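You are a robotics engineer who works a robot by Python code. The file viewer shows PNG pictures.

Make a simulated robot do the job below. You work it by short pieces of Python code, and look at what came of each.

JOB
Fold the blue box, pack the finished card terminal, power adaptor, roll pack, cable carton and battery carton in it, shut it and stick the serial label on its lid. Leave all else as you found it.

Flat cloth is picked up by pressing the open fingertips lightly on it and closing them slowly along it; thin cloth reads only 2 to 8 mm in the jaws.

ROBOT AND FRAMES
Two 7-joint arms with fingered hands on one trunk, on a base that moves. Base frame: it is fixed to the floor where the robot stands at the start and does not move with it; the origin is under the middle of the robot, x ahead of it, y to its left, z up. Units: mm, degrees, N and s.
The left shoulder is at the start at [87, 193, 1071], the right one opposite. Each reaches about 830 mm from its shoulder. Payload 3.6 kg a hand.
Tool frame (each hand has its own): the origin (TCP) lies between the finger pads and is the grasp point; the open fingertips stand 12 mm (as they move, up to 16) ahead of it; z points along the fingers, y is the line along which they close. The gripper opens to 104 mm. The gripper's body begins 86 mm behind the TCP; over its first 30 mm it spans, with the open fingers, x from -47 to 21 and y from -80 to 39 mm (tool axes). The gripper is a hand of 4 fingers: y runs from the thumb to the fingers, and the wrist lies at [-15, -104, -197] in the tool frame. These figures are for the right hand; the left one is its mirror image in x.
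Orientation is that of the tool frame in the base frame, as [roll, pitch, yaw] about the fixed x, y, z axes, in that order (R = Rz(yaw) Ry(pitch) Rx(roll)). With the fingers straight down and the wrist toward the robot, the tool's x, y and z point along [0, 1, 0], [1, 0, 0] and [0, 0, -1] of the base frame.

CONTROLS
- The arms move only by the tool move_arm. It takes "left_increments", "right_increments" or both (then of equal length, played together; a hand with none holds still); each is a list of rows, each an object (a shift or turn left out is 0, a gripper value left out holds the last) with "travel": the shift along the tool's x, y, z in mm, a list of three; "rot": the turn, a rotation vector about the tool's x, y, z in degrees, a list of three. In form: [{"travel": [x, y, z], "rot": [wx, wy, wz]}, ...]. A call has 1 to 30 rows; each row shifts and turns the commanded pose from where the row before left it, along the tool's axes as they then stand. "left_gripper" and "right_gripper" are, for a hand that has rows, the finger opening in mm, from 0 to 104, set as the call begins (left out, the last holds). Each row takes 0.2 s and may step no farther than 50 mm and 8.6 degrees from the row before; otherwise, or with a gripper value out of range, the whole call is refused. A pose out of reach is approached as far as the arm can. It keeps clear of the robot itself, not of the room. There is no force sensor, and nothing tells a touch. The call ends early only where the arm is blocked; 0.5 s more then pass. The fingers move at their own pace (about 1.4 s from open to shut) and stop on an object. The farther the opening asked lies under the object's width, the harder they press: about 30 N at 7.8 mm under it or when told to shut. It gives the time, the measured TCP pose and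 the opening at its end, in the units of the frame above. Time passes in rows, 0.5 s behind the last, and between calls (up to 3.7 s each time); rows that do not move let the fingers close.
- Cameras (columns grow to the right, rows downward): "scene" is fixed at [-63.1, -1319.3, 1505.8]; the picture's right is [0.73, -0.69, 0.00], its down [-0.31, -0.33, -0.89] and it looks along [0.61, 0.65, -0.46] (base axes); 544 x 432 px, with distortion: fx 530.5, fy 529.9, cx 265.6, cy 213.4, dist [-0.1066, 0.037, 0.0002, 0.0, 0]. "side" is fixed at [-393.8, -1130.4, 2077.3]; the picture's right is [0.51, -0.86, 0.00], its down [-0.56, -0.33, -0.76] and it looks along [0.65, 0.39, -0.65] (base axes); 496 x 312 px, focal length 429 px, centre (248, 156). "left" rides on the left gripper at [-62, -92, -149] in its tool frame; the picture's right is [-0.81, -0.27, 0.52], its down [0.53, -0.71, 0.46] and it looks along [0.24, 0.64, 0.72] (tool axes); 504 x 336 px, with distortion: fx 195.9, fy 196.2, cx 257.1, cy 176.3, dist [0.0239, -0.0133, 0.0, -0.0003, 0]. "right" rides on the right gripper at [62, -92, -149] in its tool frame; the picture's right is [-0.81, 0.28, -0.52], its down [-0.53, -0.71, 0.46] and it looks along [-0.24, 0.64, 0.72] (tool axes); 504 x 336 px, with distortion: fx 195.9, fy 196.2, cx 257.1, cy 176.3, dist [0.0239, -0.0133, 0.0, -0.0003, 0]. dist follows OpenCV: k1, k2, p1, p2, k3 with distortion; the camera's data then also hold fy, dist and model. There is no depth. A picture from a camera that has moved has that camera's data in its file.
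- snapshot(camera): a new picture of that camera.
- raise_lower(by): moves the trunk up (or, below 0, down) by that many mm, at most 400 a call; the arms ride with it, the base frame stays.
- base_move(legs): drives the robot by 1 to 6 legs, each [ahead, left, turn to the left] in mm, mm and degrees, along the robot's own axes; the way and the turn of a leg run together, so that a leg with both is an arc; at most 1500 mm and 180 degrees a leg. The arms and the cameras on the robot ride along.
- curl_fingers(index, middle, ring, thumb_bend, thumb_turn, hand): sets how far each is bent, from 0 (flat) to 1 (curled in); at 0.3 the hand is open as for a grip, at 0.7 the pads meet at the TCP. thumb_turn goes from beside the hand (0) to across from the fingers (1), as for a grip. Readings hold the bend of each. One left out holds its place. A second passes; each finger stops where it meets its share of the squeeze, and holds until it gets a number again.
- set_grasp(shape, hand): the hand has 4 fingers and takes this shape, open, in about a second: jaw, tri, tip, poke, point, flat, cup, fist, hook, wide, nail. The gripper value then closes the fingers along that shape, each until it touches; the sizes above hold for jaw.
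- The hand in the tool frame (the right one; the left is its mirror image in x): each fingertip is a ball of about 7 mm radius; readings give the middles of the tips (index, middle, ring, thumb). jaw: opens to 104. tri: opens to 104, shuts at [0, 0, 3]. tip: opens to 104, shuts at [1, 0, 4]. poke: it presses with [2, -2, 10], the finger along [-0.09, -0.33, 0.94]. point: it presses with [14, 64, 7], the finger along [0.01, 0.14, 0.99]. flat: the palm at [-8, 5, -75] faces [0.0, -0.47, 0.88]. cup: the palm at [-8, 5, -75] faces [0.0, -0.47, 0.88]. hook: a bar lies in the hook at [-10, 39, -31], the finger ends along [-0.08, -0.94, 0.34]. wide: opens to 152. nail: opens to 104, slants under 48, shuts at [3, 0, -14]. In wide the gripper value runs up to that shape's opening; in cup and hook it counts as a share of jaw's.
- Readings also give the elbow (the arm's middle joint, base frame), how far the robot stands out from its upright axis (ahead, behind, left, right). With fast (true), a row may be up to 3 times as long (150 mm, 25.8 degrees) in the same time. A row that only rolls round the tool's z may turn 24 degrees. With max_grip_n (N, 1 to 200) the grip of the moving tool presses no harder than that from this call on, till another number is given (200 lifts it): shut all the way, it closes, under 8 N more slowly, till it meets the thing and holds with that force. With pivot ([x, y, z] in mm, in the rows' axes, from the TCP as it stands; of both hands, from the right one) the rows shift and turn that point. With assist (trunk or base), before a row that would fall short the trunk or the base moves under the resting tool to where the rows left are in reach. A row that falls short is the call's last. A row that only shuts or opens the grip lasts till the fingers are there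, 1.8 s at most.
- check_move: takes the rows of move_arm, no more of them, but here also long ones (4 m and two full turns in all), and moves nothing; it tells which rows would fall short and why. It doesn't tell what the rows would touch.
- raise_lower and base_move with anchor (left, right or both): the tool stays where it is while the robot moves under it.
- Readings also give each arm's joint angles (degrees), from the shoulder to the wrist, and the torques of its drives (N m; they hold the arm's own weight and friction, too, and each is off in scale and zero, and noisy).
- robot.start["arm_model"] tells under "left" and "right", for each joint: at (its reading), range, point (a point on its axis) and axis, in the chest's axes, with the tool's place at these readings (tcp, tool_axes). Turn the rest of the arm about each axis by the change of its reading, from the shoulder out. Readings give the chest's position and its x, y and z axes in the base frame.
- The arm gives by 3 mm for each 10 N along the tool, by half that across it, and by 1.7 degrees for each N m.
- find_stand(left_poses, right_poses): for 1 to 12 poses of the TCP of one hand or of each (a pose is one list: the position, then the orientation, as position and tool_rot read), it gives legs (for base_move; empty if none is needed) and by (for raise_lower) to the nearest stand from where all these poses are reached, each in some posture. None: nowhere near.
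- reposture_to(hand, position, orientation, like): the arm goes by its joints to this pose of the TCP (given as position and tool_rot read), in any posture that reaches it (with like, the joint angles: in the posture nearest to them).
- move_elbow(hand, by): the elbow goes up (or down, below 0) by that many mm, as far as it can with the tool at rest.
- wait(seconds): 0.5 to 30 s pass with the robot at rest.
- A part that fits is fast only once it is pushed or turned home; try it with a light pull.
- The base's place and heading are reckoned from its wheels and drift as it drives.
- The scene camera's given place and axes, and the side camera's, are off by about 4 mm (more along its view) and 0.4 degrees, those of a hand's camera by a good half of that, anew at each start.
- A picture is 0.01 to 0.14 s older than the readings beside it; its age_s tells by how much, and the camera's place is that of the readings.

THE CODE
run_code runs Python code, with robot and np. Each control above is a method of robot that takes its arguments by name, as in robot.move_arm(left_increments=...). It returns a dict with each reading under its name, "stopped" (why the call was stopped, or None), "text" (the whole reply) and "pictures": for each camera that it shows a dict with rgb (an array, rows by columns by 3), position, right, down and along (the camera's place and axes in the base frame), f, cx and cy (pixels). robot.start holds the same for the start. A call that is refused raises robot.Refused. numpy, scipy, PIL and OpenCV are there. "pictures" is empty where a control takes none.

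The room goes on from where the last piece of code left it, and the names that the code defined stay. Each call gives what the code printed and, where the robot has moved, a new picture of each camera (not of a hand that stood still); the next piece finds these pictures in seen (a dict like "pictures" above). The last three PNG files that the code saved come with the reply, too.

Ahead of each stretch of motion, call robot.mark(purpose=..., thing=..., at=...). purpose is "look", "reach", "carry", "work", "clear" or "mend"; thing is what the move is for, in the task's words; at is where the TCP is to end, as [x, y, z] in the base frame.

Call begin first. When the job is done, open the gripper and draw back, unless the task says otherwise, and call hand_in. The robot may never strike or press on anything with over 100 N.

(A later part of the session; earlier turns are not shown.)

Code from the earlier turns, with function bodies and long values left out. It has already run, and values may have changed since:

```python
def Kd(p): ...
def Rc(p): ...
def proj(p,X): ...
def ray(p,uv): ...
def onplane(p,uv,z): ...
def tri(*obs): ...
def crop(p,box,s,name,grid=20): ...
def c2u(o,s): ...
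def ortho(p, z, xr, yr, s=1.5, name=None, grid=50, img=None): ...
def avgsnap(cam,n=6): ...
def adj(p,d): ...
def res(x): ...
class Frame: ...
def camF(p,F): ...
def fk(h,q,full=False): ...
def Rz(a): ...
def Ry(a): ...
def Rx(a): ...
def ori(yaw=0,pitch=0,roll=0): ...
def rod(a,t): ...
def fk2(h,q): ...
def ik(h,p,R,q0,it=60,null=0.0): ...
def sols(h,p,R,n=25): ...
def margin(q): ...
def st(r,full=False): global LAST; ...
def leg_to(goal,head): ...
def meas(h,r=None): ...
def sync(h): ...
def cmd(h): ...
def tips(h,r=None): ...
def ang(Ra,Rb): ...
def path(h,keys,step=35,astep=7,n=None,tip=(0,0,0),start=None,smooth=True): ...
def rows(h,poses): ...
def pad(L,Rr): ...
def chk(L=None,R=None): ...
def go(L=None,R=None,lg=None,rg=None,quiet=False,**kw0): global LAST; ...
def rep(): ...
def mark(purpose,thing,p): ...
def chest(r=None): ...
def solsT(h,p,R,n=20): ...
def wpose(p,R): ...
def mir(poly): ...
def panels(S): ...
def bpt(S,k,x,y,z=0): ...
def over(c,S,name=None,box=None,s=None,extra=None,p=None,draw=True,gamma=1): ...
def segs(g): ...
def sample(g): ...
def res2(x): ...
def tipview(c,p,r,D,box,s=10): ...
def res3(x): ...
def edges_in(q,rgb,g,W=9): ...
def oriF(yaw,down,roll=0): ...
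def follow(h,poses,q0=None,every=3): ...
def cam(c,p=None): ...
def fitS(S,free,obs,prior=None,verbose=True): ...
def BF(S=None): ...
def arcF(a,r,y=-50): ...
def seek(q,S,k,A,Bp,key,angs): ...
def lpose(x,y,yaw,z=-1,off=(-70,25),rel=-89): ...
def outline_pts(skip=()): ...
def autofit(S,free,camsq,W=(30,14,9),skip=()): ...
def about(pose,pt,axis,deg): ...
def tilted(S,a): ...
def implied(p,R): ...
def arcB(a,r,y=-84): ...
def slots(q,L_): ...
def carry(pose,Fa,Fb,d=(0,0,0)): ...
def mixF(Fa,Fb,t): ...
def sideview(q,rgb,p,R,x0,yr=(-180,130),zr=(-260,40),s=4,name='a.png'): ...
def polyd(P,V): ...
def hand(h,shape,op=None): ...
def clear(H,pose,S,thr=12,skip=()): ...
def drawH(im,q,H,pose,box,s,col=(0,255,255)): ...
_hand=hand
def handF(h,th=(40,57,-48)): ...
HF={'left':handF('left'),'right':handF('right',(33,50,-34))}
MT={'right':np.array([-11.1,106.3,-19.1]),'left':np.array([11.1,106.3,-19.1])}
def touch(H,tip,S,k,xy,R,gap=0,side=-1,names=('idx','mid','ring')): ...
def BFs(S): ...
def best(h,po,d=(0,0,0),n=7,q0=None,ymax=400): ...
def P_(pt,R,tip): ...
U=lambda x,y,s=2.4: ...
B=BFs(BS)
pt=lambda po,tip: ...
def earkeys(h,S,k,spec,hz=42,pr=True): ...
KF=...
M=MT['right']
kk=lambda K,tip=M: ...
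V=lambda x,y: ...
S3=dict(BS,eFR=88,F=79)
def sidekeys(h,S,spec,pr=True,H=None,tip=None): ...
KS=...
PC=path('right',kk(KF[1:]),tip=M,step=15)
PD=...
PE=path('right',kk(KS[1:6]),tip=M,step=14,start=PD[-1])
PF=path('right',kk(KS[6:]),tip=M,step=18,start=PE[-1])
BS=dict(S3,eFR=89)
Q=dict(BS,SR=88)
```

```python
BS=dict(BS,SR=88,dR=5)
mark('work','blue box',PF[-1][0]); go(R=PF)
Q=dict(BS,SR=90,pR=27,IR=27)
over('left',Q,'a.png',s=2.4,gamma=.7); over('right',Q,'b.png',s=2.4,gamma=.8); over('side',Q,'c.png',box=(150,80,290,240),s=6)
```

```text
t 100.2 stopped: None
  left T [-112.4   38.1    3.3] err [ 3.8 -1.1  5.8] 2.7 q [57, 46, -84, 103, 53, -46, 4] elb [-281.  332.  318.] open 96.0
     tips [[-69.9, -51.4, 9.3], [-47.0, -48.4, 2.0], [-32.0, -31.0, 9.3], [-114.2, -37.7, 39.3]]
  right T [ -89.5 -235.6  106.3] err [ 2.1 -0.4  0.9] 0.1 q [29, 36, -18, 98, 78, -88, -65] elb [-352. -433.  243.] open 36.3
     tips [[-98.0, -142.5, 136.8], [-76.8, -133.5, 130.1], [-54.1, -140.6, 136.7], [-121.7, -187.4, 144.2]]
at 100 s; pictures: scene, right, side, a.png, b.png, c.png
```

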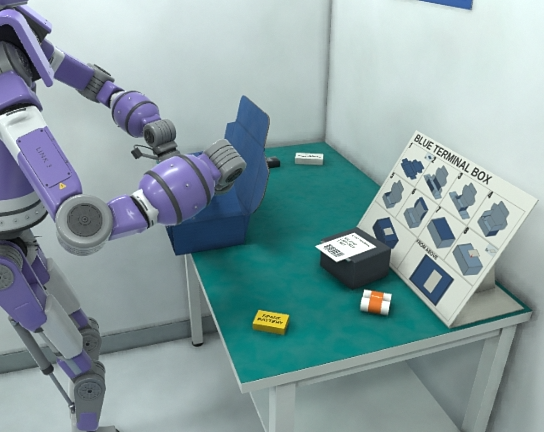

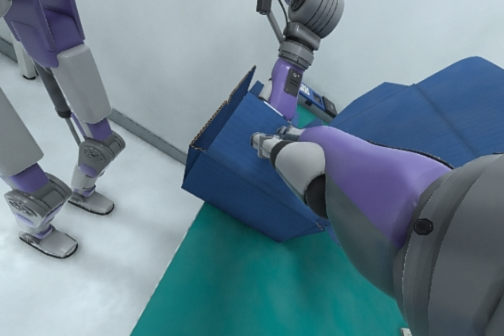

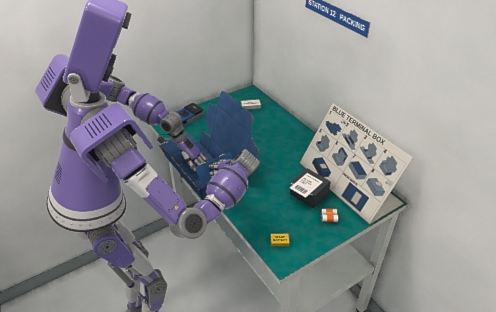

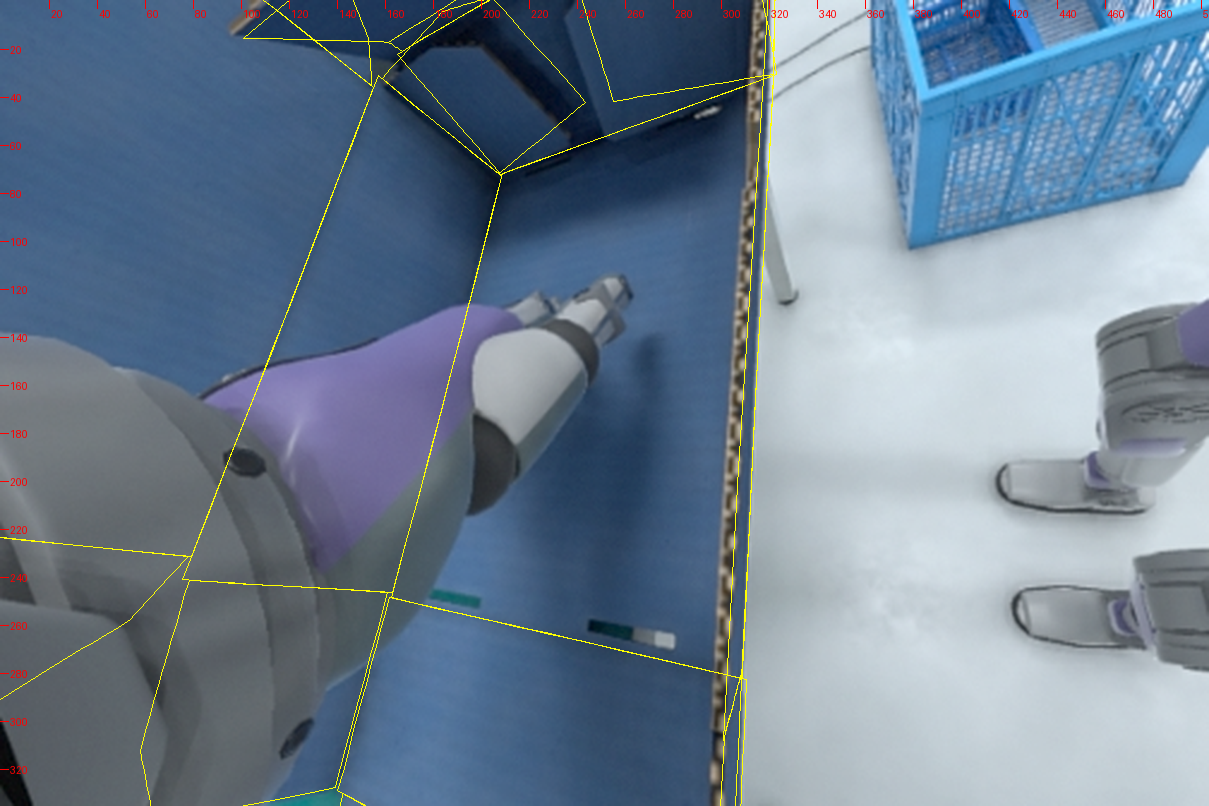

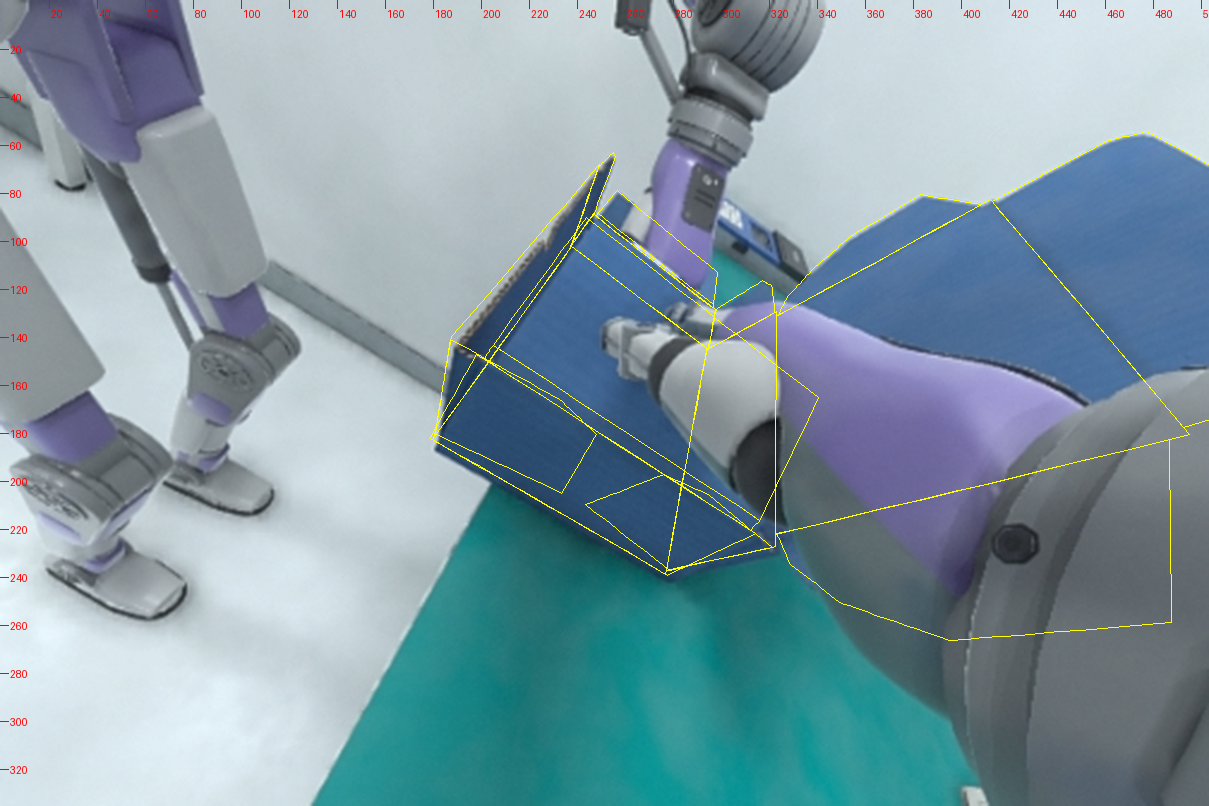

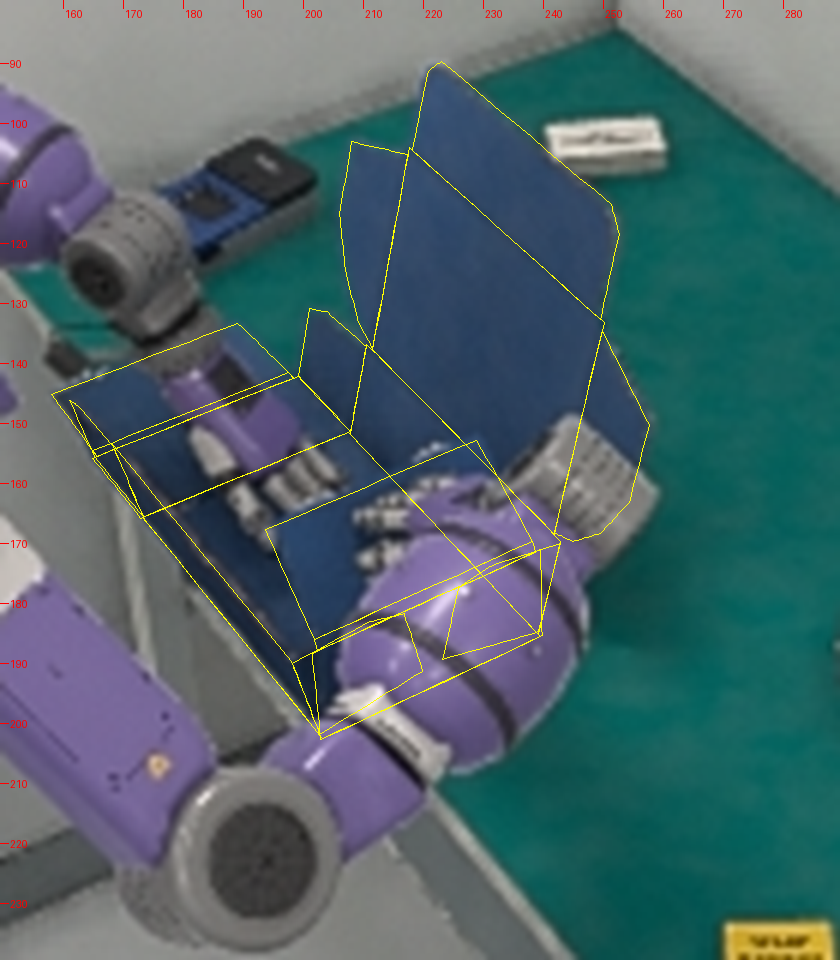

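```python
over('left',None,'a.png',box=(80,0,340,100),s=5.5,gamma=.55); over('right',None,'b.png',box=(165,50,345,250),s=5,gamma=.65)
```

```text
at 100 s; pictures: a.png, b.png
```

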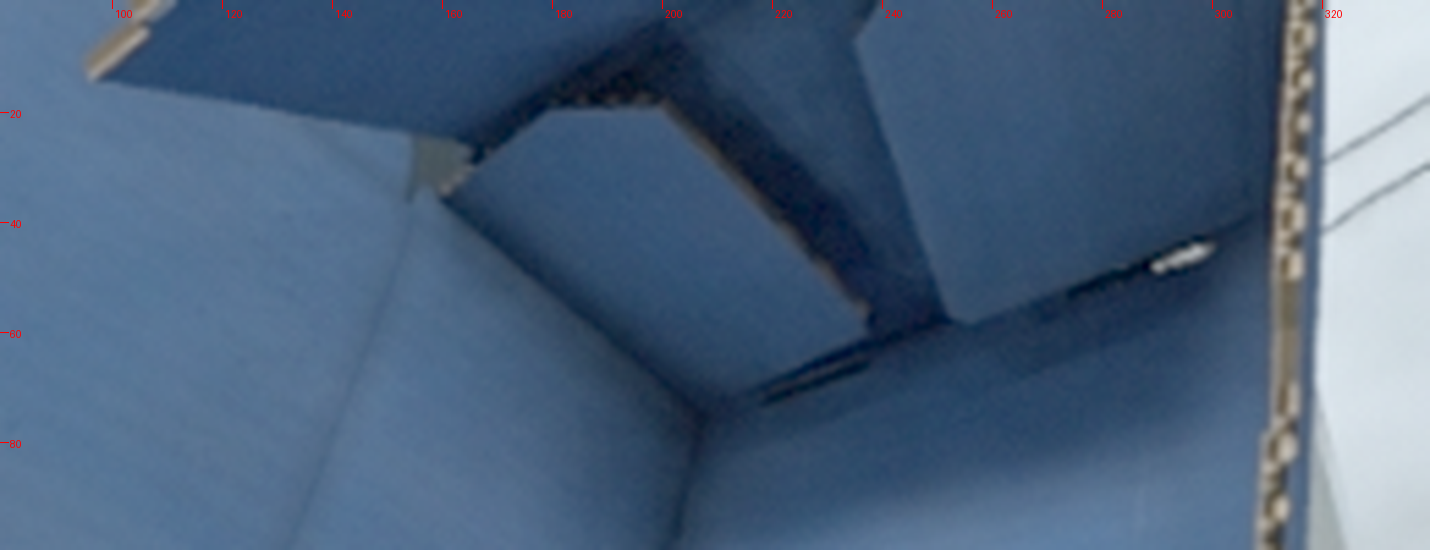

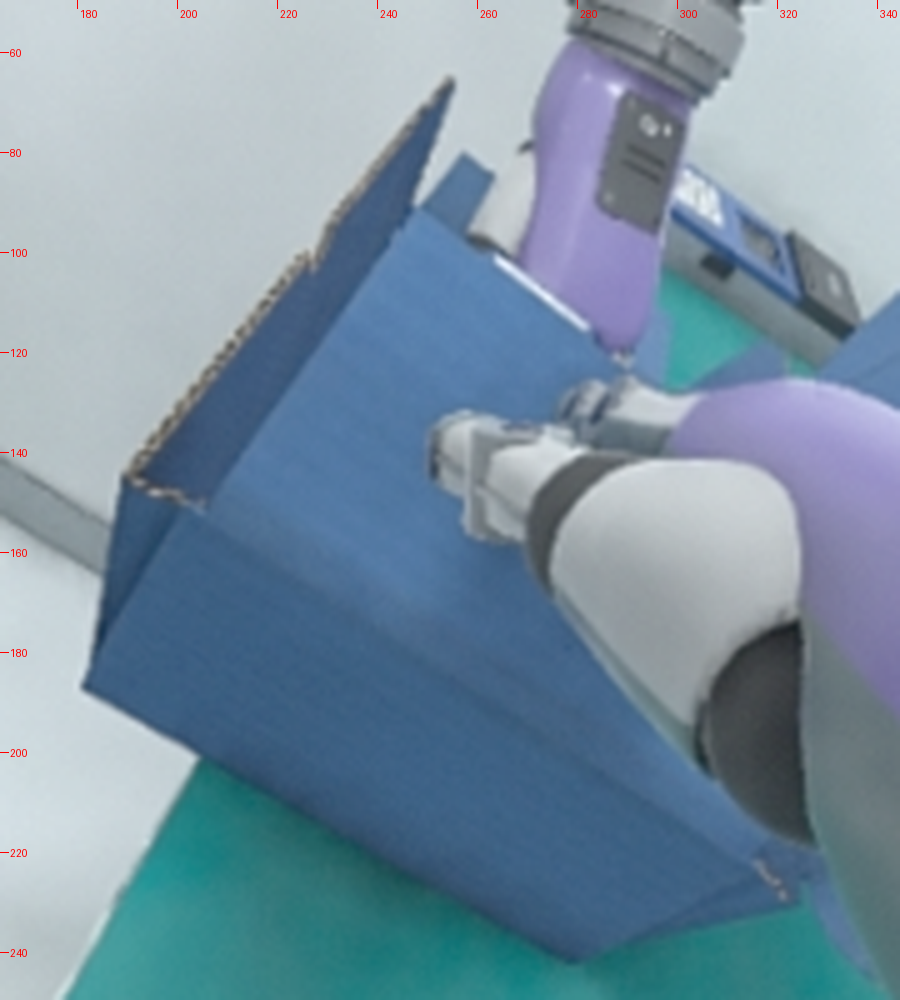

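```python
def c2(o,s): return lambda x,y:(o[0]+x/s-.5,o[1]+y/s-.5)
qL=cam('left'); qR=cam('right'); a=c2((80,0),5.5); b=c2((165,50),5)
obs=[(qL,'eBR',(89,-212),a(872,335)),(qL,'eBR',(150,-212),a(665,107)),(qL,'eBR',(161,-188),a(548,110)),(qL,'eBR',(165,-130.5),a(445,196)),
(qL,'eFR',(-89,-212),a(955,325)),(qL,'eFR',(-150,-212),a(856,42)),(qL,'IR',(81,-300.4),a(97,81)),(qL,'IR',(84,-222),a(470,140)),
(qL,'base',(62.5,-126.8),a(765,403)),(qL,'base',(29,-126.8),a(868,363)),(qL,'base',(-29,-126.8),a(1068,297)),(qL,'base',(-62.5,-126.8),a(1215,248)),
(qR,'F',(-167,-130.5),b(130,478))]
Q=fitS(dict(BS,SR=94,pR=25,IR=25,eBR=100,eFR=98),['x','y','yaw','F','B','eBR','eFR','SR','pR','IR'],obs+[(qL,'base',xy,U(*uv)) for xy,uv in [((62.5,126.8),(432,594)),((29,126.8),(480,603)),((-29,126.8),(588,624)),((-62.5,126.8),(675,641))]])
over('left',Q,'a.png',box=(80,0,340,100),s=5.5,gamma=.55); over('right',Q,'b.png',box=(165,50,345,250),s=5,gamma=.65)
```

```text
{'yaw': -0.8, 'F': 80.4, 'x': -74.5, 'y': -46.4, 'B': 77.9, 'lid': 0.2, 'eBR': 106.3, 'dR': 5, 'eFR': 108.9, 'SR': 89.9, 'pR': 76.0, 'IR': -28.5} res [0.5, 0.5, -1.7, 0.0, 0.6, -1.0, -2.5, -2.4, 0.8, 1.5, -1.1, -1.1, 0.6, -0.2, -2.6, 0.3, -0.0, -1.0, -0.5, -0.3, 0.1, -1.7, -1.4, -1.9, 0.6, -2.7, -1.7, -0.1, 0.2, 0.3, 2.0, 0.7, -0.2, 0.3]
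at 100 s; pictures: a.png, b.png
```

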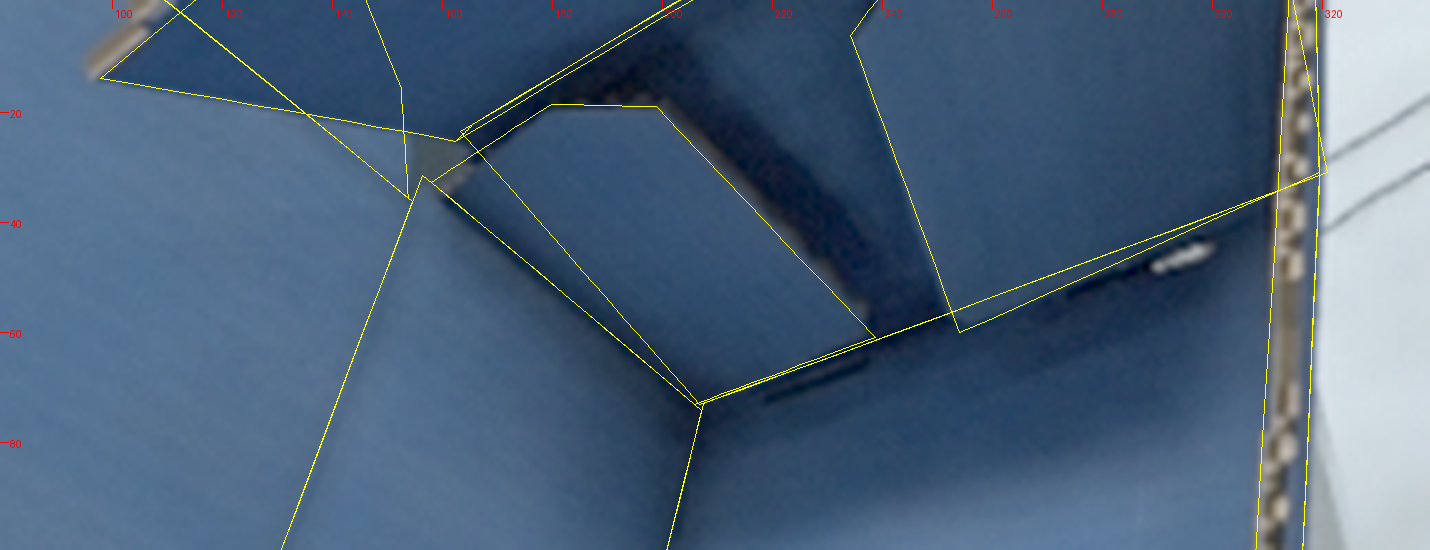

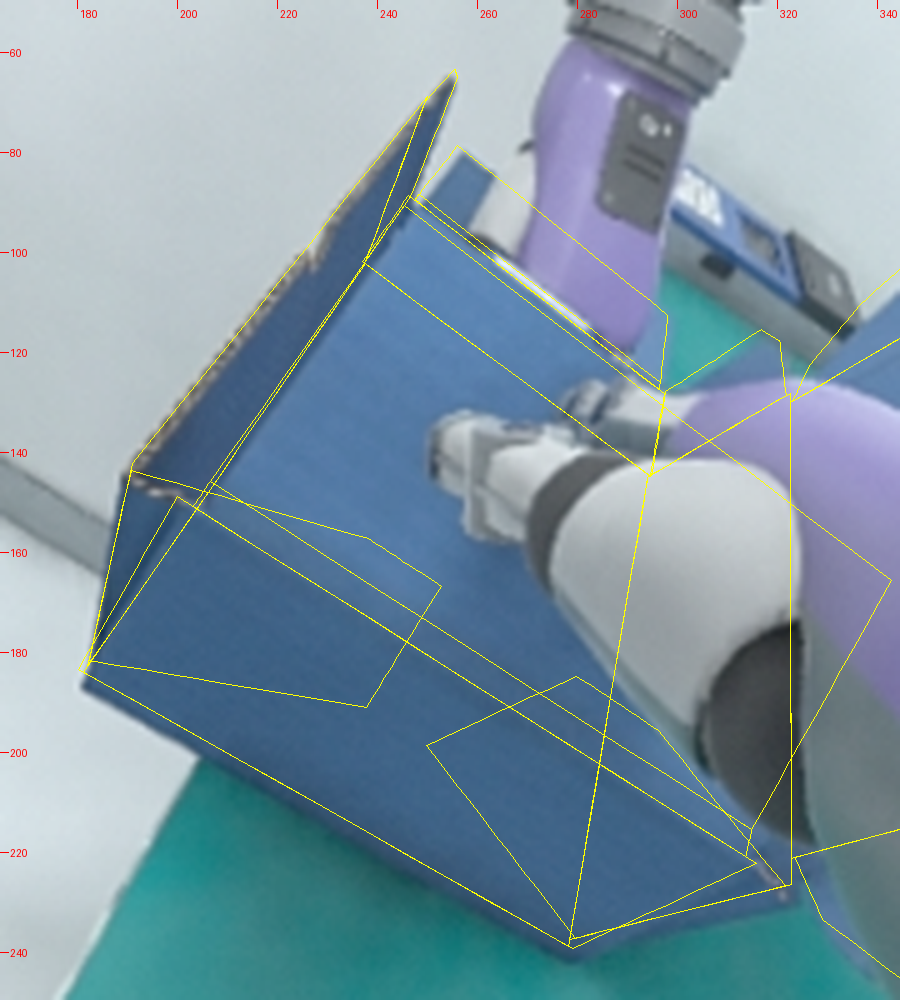

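```python
BS=dict(BS,x=-75.0,y=-46.0,yaw=-1.0,F=80,B=78,SR=91,pR=25,IR=25,eBR=100,eFR=100); B=BFs(BS)
mark('work','blue box',cmd('right')[0])
r=robot.set_grasp(shape='wide',hand='right'); LAST=r; rep(); print(np.round(B.l(tips('right'))), r['right_fingertips'])
over('left',BS,'a.png',box=(80,0,340,100),s=5.5,gamma=.55); over('side',BS,'c.png',box=(150,80,290,240),s=6)
```

```text
t 101.1 stopped: None
  left T [-112.1   38.8    3.6] err [ 4.1 -0.5  6.1] 2.5 q [57, 45, -84, 103, 53, -46, 4] elb [-280.  331.  319.] open 96.0
     tips [[-69.4, -50.7, 9.1], [-46.5, -47.3, 3.9], [-31.5, -30.3, 9.1], [-113.6, -37.3, 39.2]]
  right T [ -90.2 -235.3  107.4] err [ 1.3 -0.1  2. ] 0.4 q [29, 36, -18, 98, 79, -87, -65] elb [-356. -434.  246.] open 127.5
     tips [[-94.8, -153.7, 128.9], [-77.0, -154.2, 127.4], [-59.9, -153.5, 131.3], [-97.4, -314.3, 110.6]]
[[ -18. -108.  129.]
 [  -0. -108.  127.]
 [  17. -107.  131.]
 [ -18. -269.  111.]] [[6.5, 82.9, -15.2], [-11.3, 82.7, -13.7], [-28.4, 84.1, -17.4], [5.2, -78.6, -9.3]]
at 101 s; pictures: scene, right, side, a.png, c.png
```

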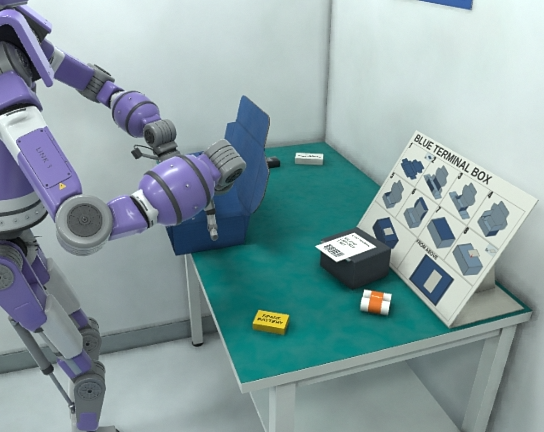

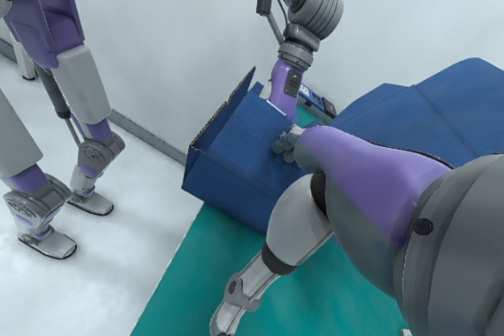

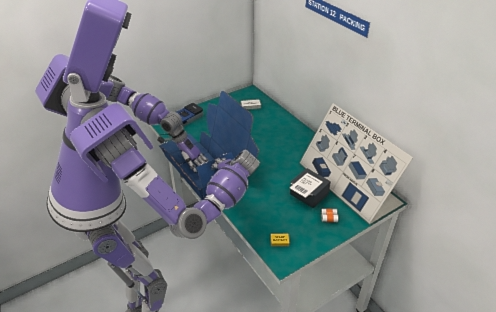

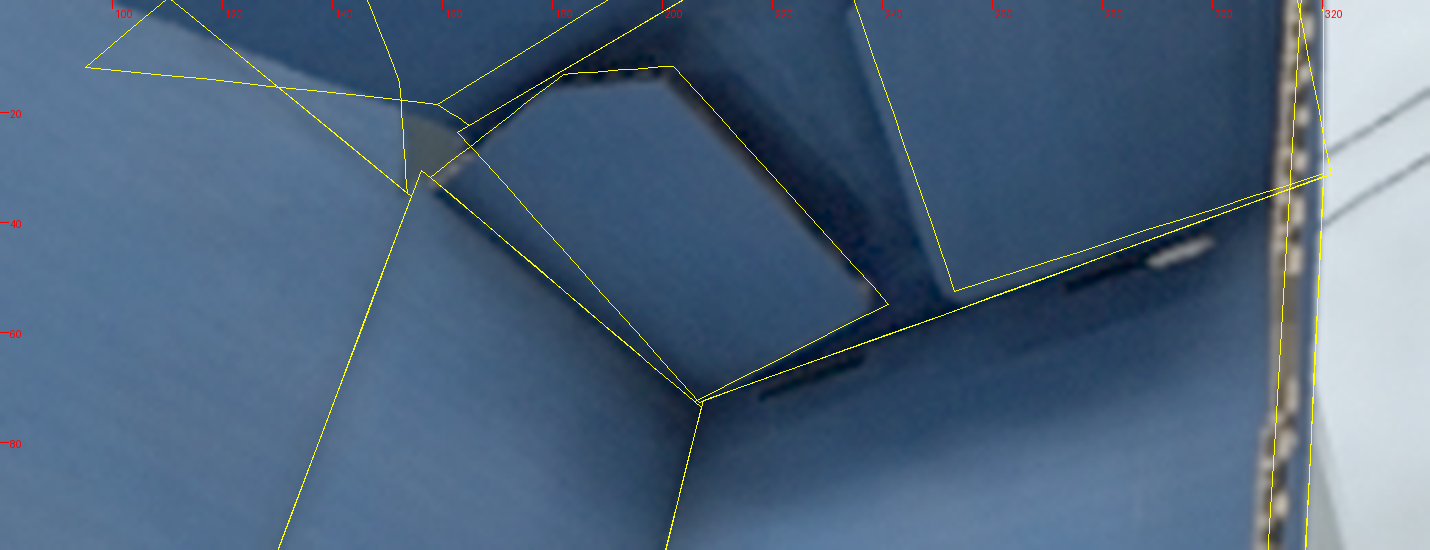

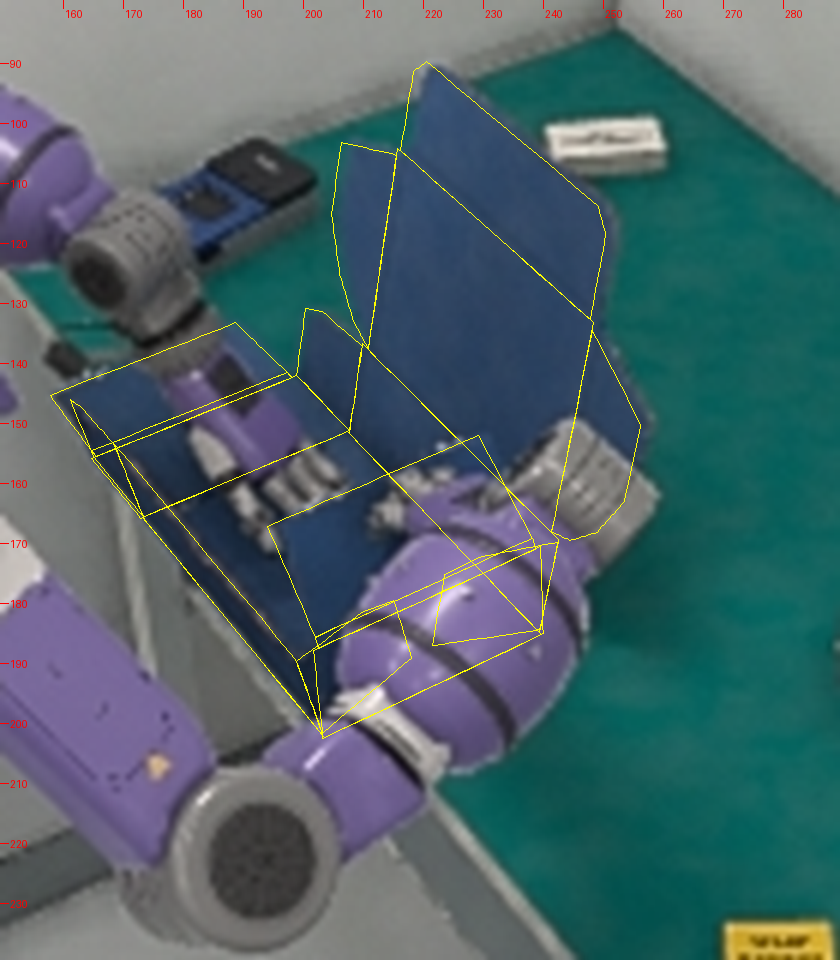

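```python
def jtip(op): y=7.5+op/2; return np.array([0,y,np.interp(y,[7,30,59,82],[3.5,7,3,-13])])
def flap(ps,r):
    a=np.radians(ps); c=np.array([-133+8*np.sin(a/2),81+8*np.cos(a/2)])
    return c+r*np.array([np.sin(a),np.cos(a)])+10*np.array([-np.cos(a),np.sin(a)])
def rollpose(h,S,yz,pitch,op):
    sy=1 if h=='right' else -1; R=ori(sy*90+S['yaw'],pitch); return (BFs(S).w([-8,sy*yz[0],yz[1]])-R@jtip(op),R)
def roll1(h,S):
    out=[]
    for ps,r,pitch,op in [(42,48,7,128),(48,51,11,113),(55,52,15,98),(62,52,19,84),(70,52,22,70),(78,51,24,58),(87,49,25,58),(95,48,24,58),(105,51,19,58),(115,53,15,58),(125,54,13,58)]:
        po=rollpose(h,S,flap(ps,r),pitch,op); out.append(po); c='R' if h=='right' else 'L'
        Q=dict(S); Q.update({'S'+c:90,'p'+c:ps/2,'I'+c:ps/2,'eB'+c:90,'eF'+c:90})
        print(ps,np.round(BFs(S).l(po[0])),np.round(BFs(S).l(po[0]+po[1]@(jtip(op)*[1,-1,1]))),clear(_hand(h,'jaw',op),po,Q,5))
    return out
P=roll1('right',BS); chk(R=P); q=follow('right',P)
print(np.round(B.l(cmd('right')[0])))
```

```text
42 [  -8. -176.  116.] [  -8. -247.  113.] ['idx-IR -0@-14,-270', 'mid-IR -0@3,-270', 'ring-IR -0@20,-270']
48 [  -8. -161.  117.] [  -8. -224.  105.] ['idx-IR -0@-14,-273', 'mid-IR -0@3,-273', 'ring-IR -0@20,-273']
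55 [  -8. -148.  115.] [  -8. -202.   97.] ['idx-IR -0@-14,-274', 'mid-IR -0@3,-274', 'ring-IR -0@20,-274']
62 [  -8. -136.  109.] [  -8. -181.   89.] ['idx-IR 0@-14,-274', 'mid-IR 0@3,-274', 'ring-IR 0@20,-274']
70 [  -8. -124.  104.] [  -8. -162.   83.] ['idx-IR -0@-14,-274', 'mid-IR -0@3,-274', 'ring-IR -0@20,-274']
78 [  -8. -116.   98.] [  -8. -147.   78.] ['thumb-SR 4@-8,-212', 'thumb-pR 5@-8,-203', 'idx-IR -0@-14,-273', 'mid-IR -0@3,-273', 'ring-IR 0@20,-273']
87 [  -8. -115.   89.] [  -8. -145.   69.] ['thumb-SR 3@-8,-202', 'idx-IR -0@-14,-271', 'mid-IR -0@3,-271', 'ring-IR -0@20,-271']
95 [  -8. -114.   83.] [  -8. -145.   62.] ['thumb-SR 3@-8,-196', 'idx-IR 0@-14,-270', 'mid-IR 0@3,-270', 'ring-IR 0@20,-270']
105 [  -8. -111.   76.] [  -8. -144.   59.] ['thumb-SR 1@-8,-193', 'idx-IR 0@-14,-273', 'mid-IR 0@3,-273', 'ring-IR 0@20,-273']
115 [  -8. -111.   68.] [  -8. -145.   53.] ['thumb-SR 2@-8,-187', 'idx-IR 0@-14,-275', 'mid-IR 0@3,-275', 'ring-IR 0@20,-275']
125 [  -8. -113.   60.] [  -8. -147.   45.] ['thumb-SR 4@-8,-179', 'idx-IR 0@-14,-276', 'mid-IR 0@3,-276', 'ring-IR 0@20,-276']
check: every row is in reach
    0 [ -86. -222.  116.] [31, 36, -19, 97, 81, -87, -65] [-347. -429.  246.] 
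    3 [ -85. -182.  109.] [28, 32, -19, 93, 89, -81, -71] [-353. -414.  233.] 
    6 [ -85. -161.   89.] [27, 30, -20, 88, 93, -78, -78] [-356. -400.  223.] 
    9 [ -85. -157.   68.] [30, 31, -27, 90, 84, -75, -71] [-346. -403.  229.] 
    10 [ -85. -159.   60.] [30, 31, -28, 90, 83, -75, -71] [-345. -403.  230.] 
[ -13. -189.  105.]
at 101 s; pictures: scene, side
```

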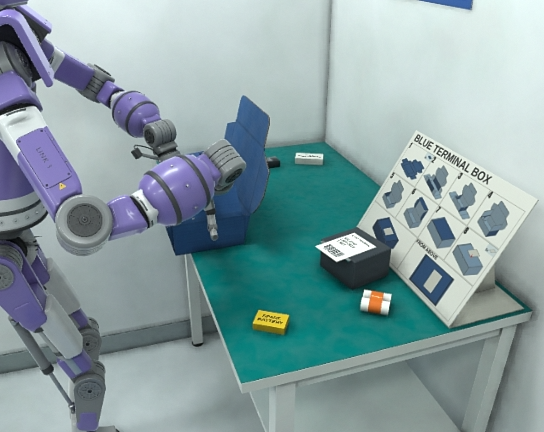

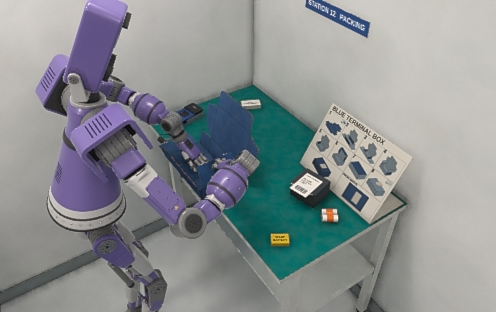

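```python
mark('work','blue box',P[7][0]); go(R=P[:8],rg=58,max_grip_n=20); print(np.round(B.l(tips('right'))))
Q=dict(BS,SR=90,pR=47,IR=47,eBR=95,eFR=95)
over('left',Q,'a.png',box=(60,0,340,120),s=5,gamma=.55); over('right',Q,'b.png',s=2.4,gamma=.7); over('side',Q,'c.png',box=(150,80,290,240),s=6)
```

```text
t 103.3 stopped: None
  left T [-112.3   38.8    3.6] err [ 3.9 -0.5  6.1] 2.4 q [57, 45, -84, 103, 53, -46, 4] elb [-280.  331.  319.] open 96.0
     tips [[-69.8, -50.8, 9.1], [-46.9, -47.4, 3.9], [-31.8, -30.4, 9.1], [-114.0, -37.3, 39.2]]
  right T [ -83.3 -158.7   85.2] err [1.7 1.4 2.2] 0.7 q [26, 26, -16, 87, 89, -81, -78] elb [-357. -382.  216.] open 51.3
     tips [[-88.0, -128.0, 94.9], [-72.2, -126.4, 96.8], [-55.2, -124.8, 100.5], [-84.4, -184.1, 70.7]]
[[ -12.  -82.   95.]
 [   4.  -80.   97.]
 [  21.  -78.  101.]
 [  -7. -138.   71.]]
at 104 s; pictures: scene, right, side, a.png, b.png, c.png
```

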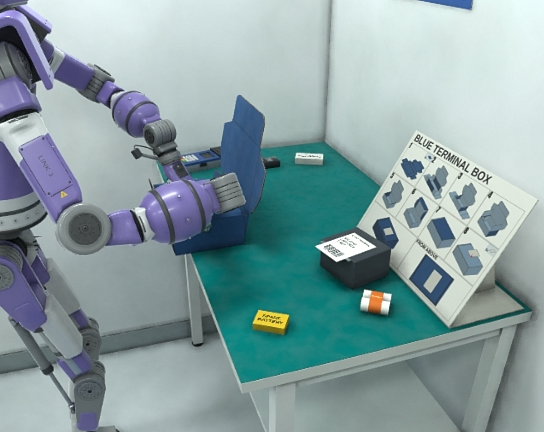

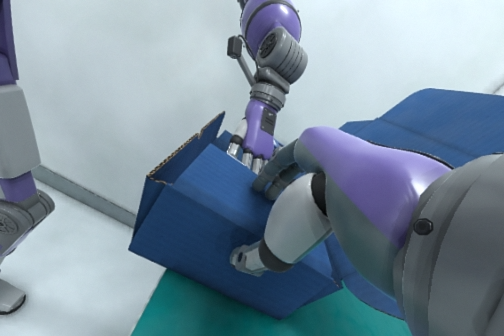

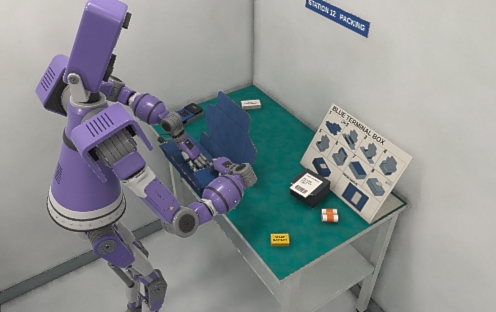

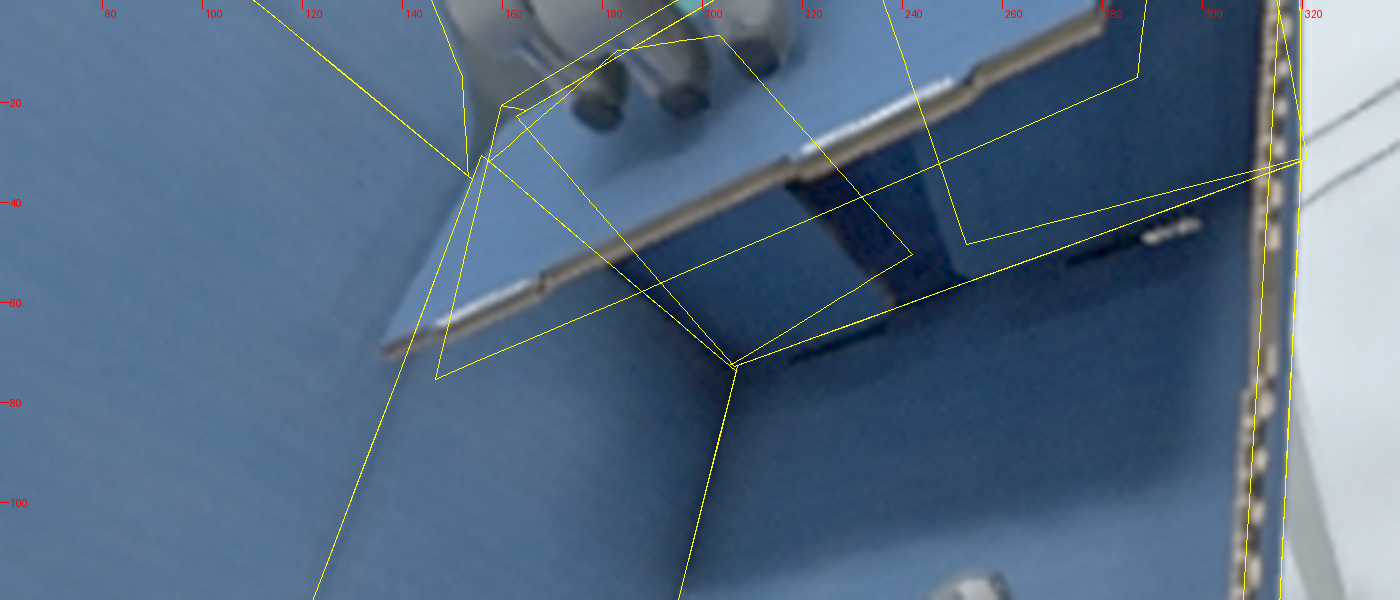

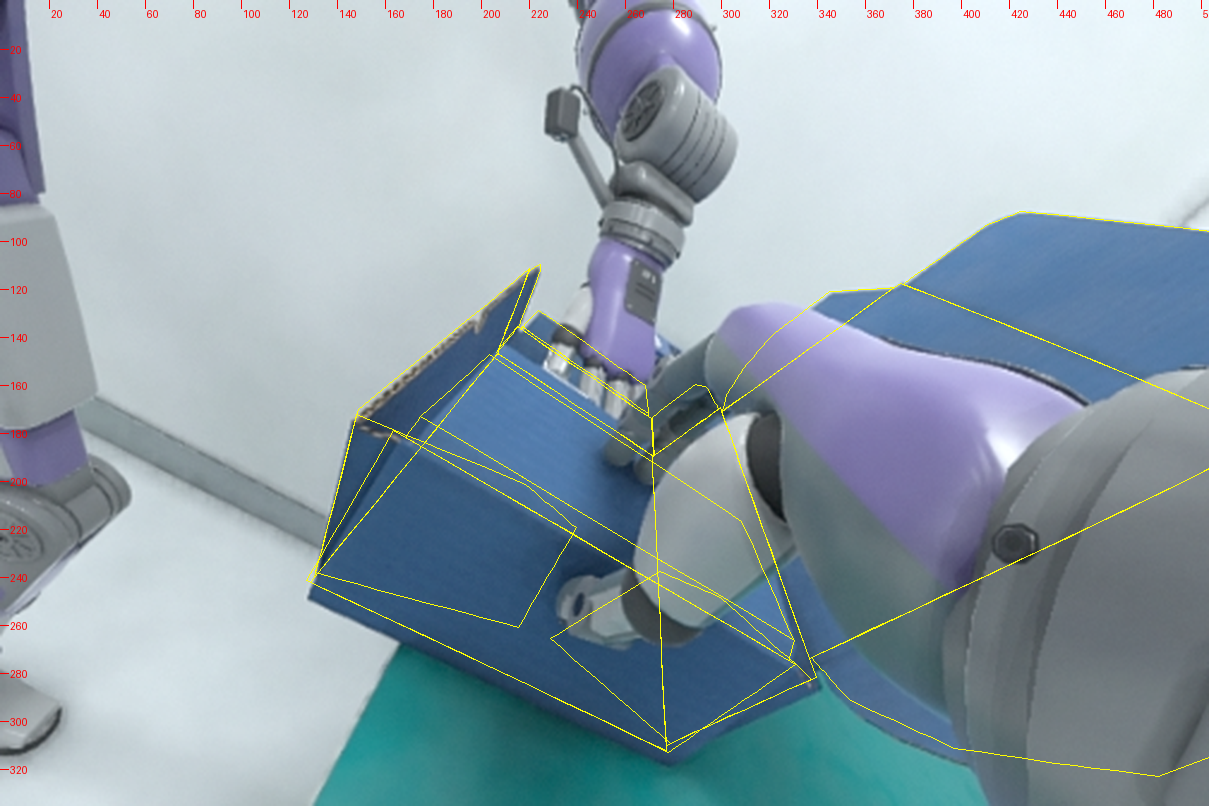

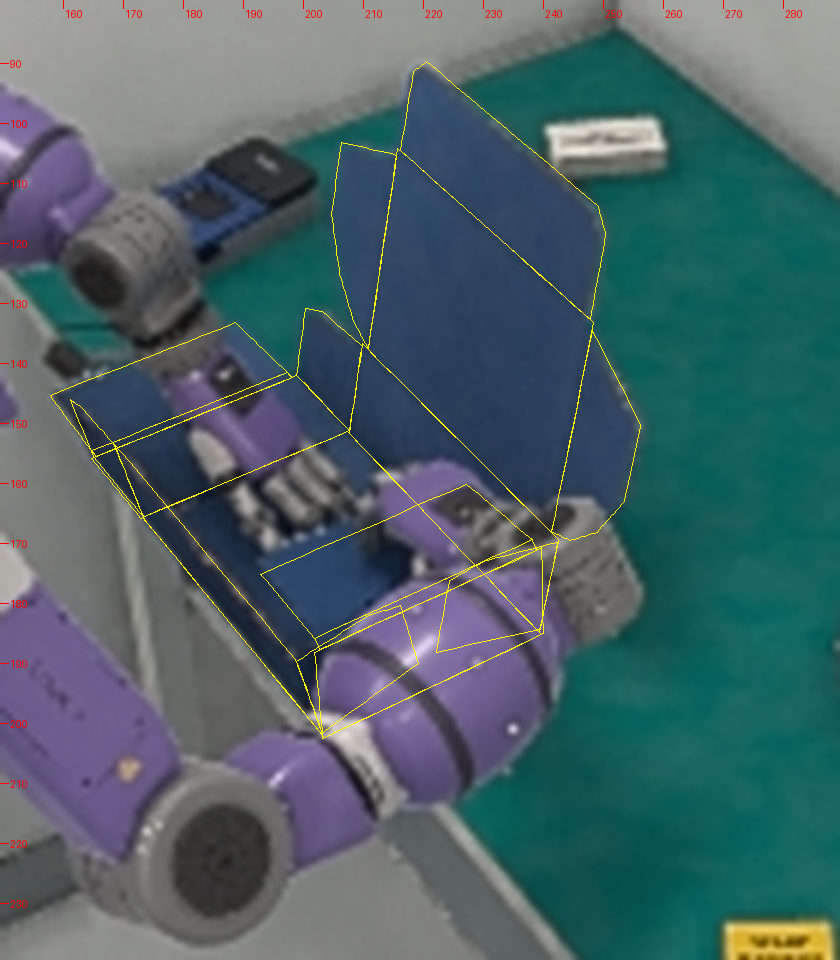

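```python
ft=np.array(LAST['right_fingertips']); print(ft)
def roll2(h,S,ft,spec):
    sy=1 if h=='right' else -1; f=ft[:2].mean(0)*[0,1,1]; t=ft[3]*[0,1,1]; out=[]
    for ps,pitch,ty in spec:
        R=ori(sy*90,pitch); d=R@(f-t); fy=ty+sy*d[1]
        r=np.interp(fy,[flap(ps,x)[0] for x in(20,80)],[20,80]); yz=flap(ps,r)
        R=Rz(S['yaw'])@R; po=(BFs(S).w([-8*1,sy*yz[0],yz[1]])-R@f,R); out.append(po)
        print(ps,round(r),np.round(BFs(S).l(po[0])),np.round(BFs(S).l(po[0]+R@t)))
    return out
P=roll2('right',BS,ft,[(94,21,-146),(102,17,-147),(110,13,-147),(118,10,-147),(127,8,-147)])
print(np.round(B.l(cmd('right')[0])))
mark('work','blue box',P[-1][0]); go(R=P); print(np.round(B.l(tips('right'))))
Q=dict(BS,SR=90,pR=62,IR=62,eBR=90,eFR=90)
over('left',Q,'a.png',box=(60,0,340,120),s=5,gamma=.55); over('right',Q,'b.png',s=2.4,gamma=.7)
```

```text
[[  5.1  32.    3.8]
 [-10.7  34.3   2.9]
 [-27.7  37.5   0.4]
 [  0.9 -29.1   2.6]]
94 39 [  -8. -120.   85.] [  -8. -146.   72.]
102 38 [  -8. -120.   81.] [  -8. -147.   70.]
110 39 [  -8. -119.   77.] [  -8. -147.   68.]
118 41 [  -8. -119.   72.] [  -8. -147.   65.]
127 43 [  -8. -119.   65.] [  -8. -147.   59.]
[  -8. -114.   83.]
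t 105.4 stopped: None
  left T [-112.9   38.5    4.5] err [ 3.3 -0.8  7. ] 2.6 q [57, 45, -84, 103, 53, -46, 4] elb [-284.  329.  317.] open 96.0
     tips [[-70.1, -50.9, 10.1], [-47.2, -47.5, 5.0], [-32.2, -30.4, 10.2], [-114.4, -37.5, 40.2]]
  right T [ -81.8 -161.5   79.1] err [ 3.2  2.9 13.9] 2.5 q [30, 28, -23, 93, 76, -82, -67] elb [-342. -390.  223.] open 58.8
     tips [[-87.4, -125.5, 81.8], [-70.7, -125.2, 82.7], [-53.9, -124.8, 85.7], [-82.0, -196.7, 69.9]]
[[ -11.  -80.   82.]
 [   6.  -79.   83.]
 [  23.  -78.   86.]
 [  -4. -151.   70.]]
at 105 s; pictures: scene, right, side, a.png, b.png
```

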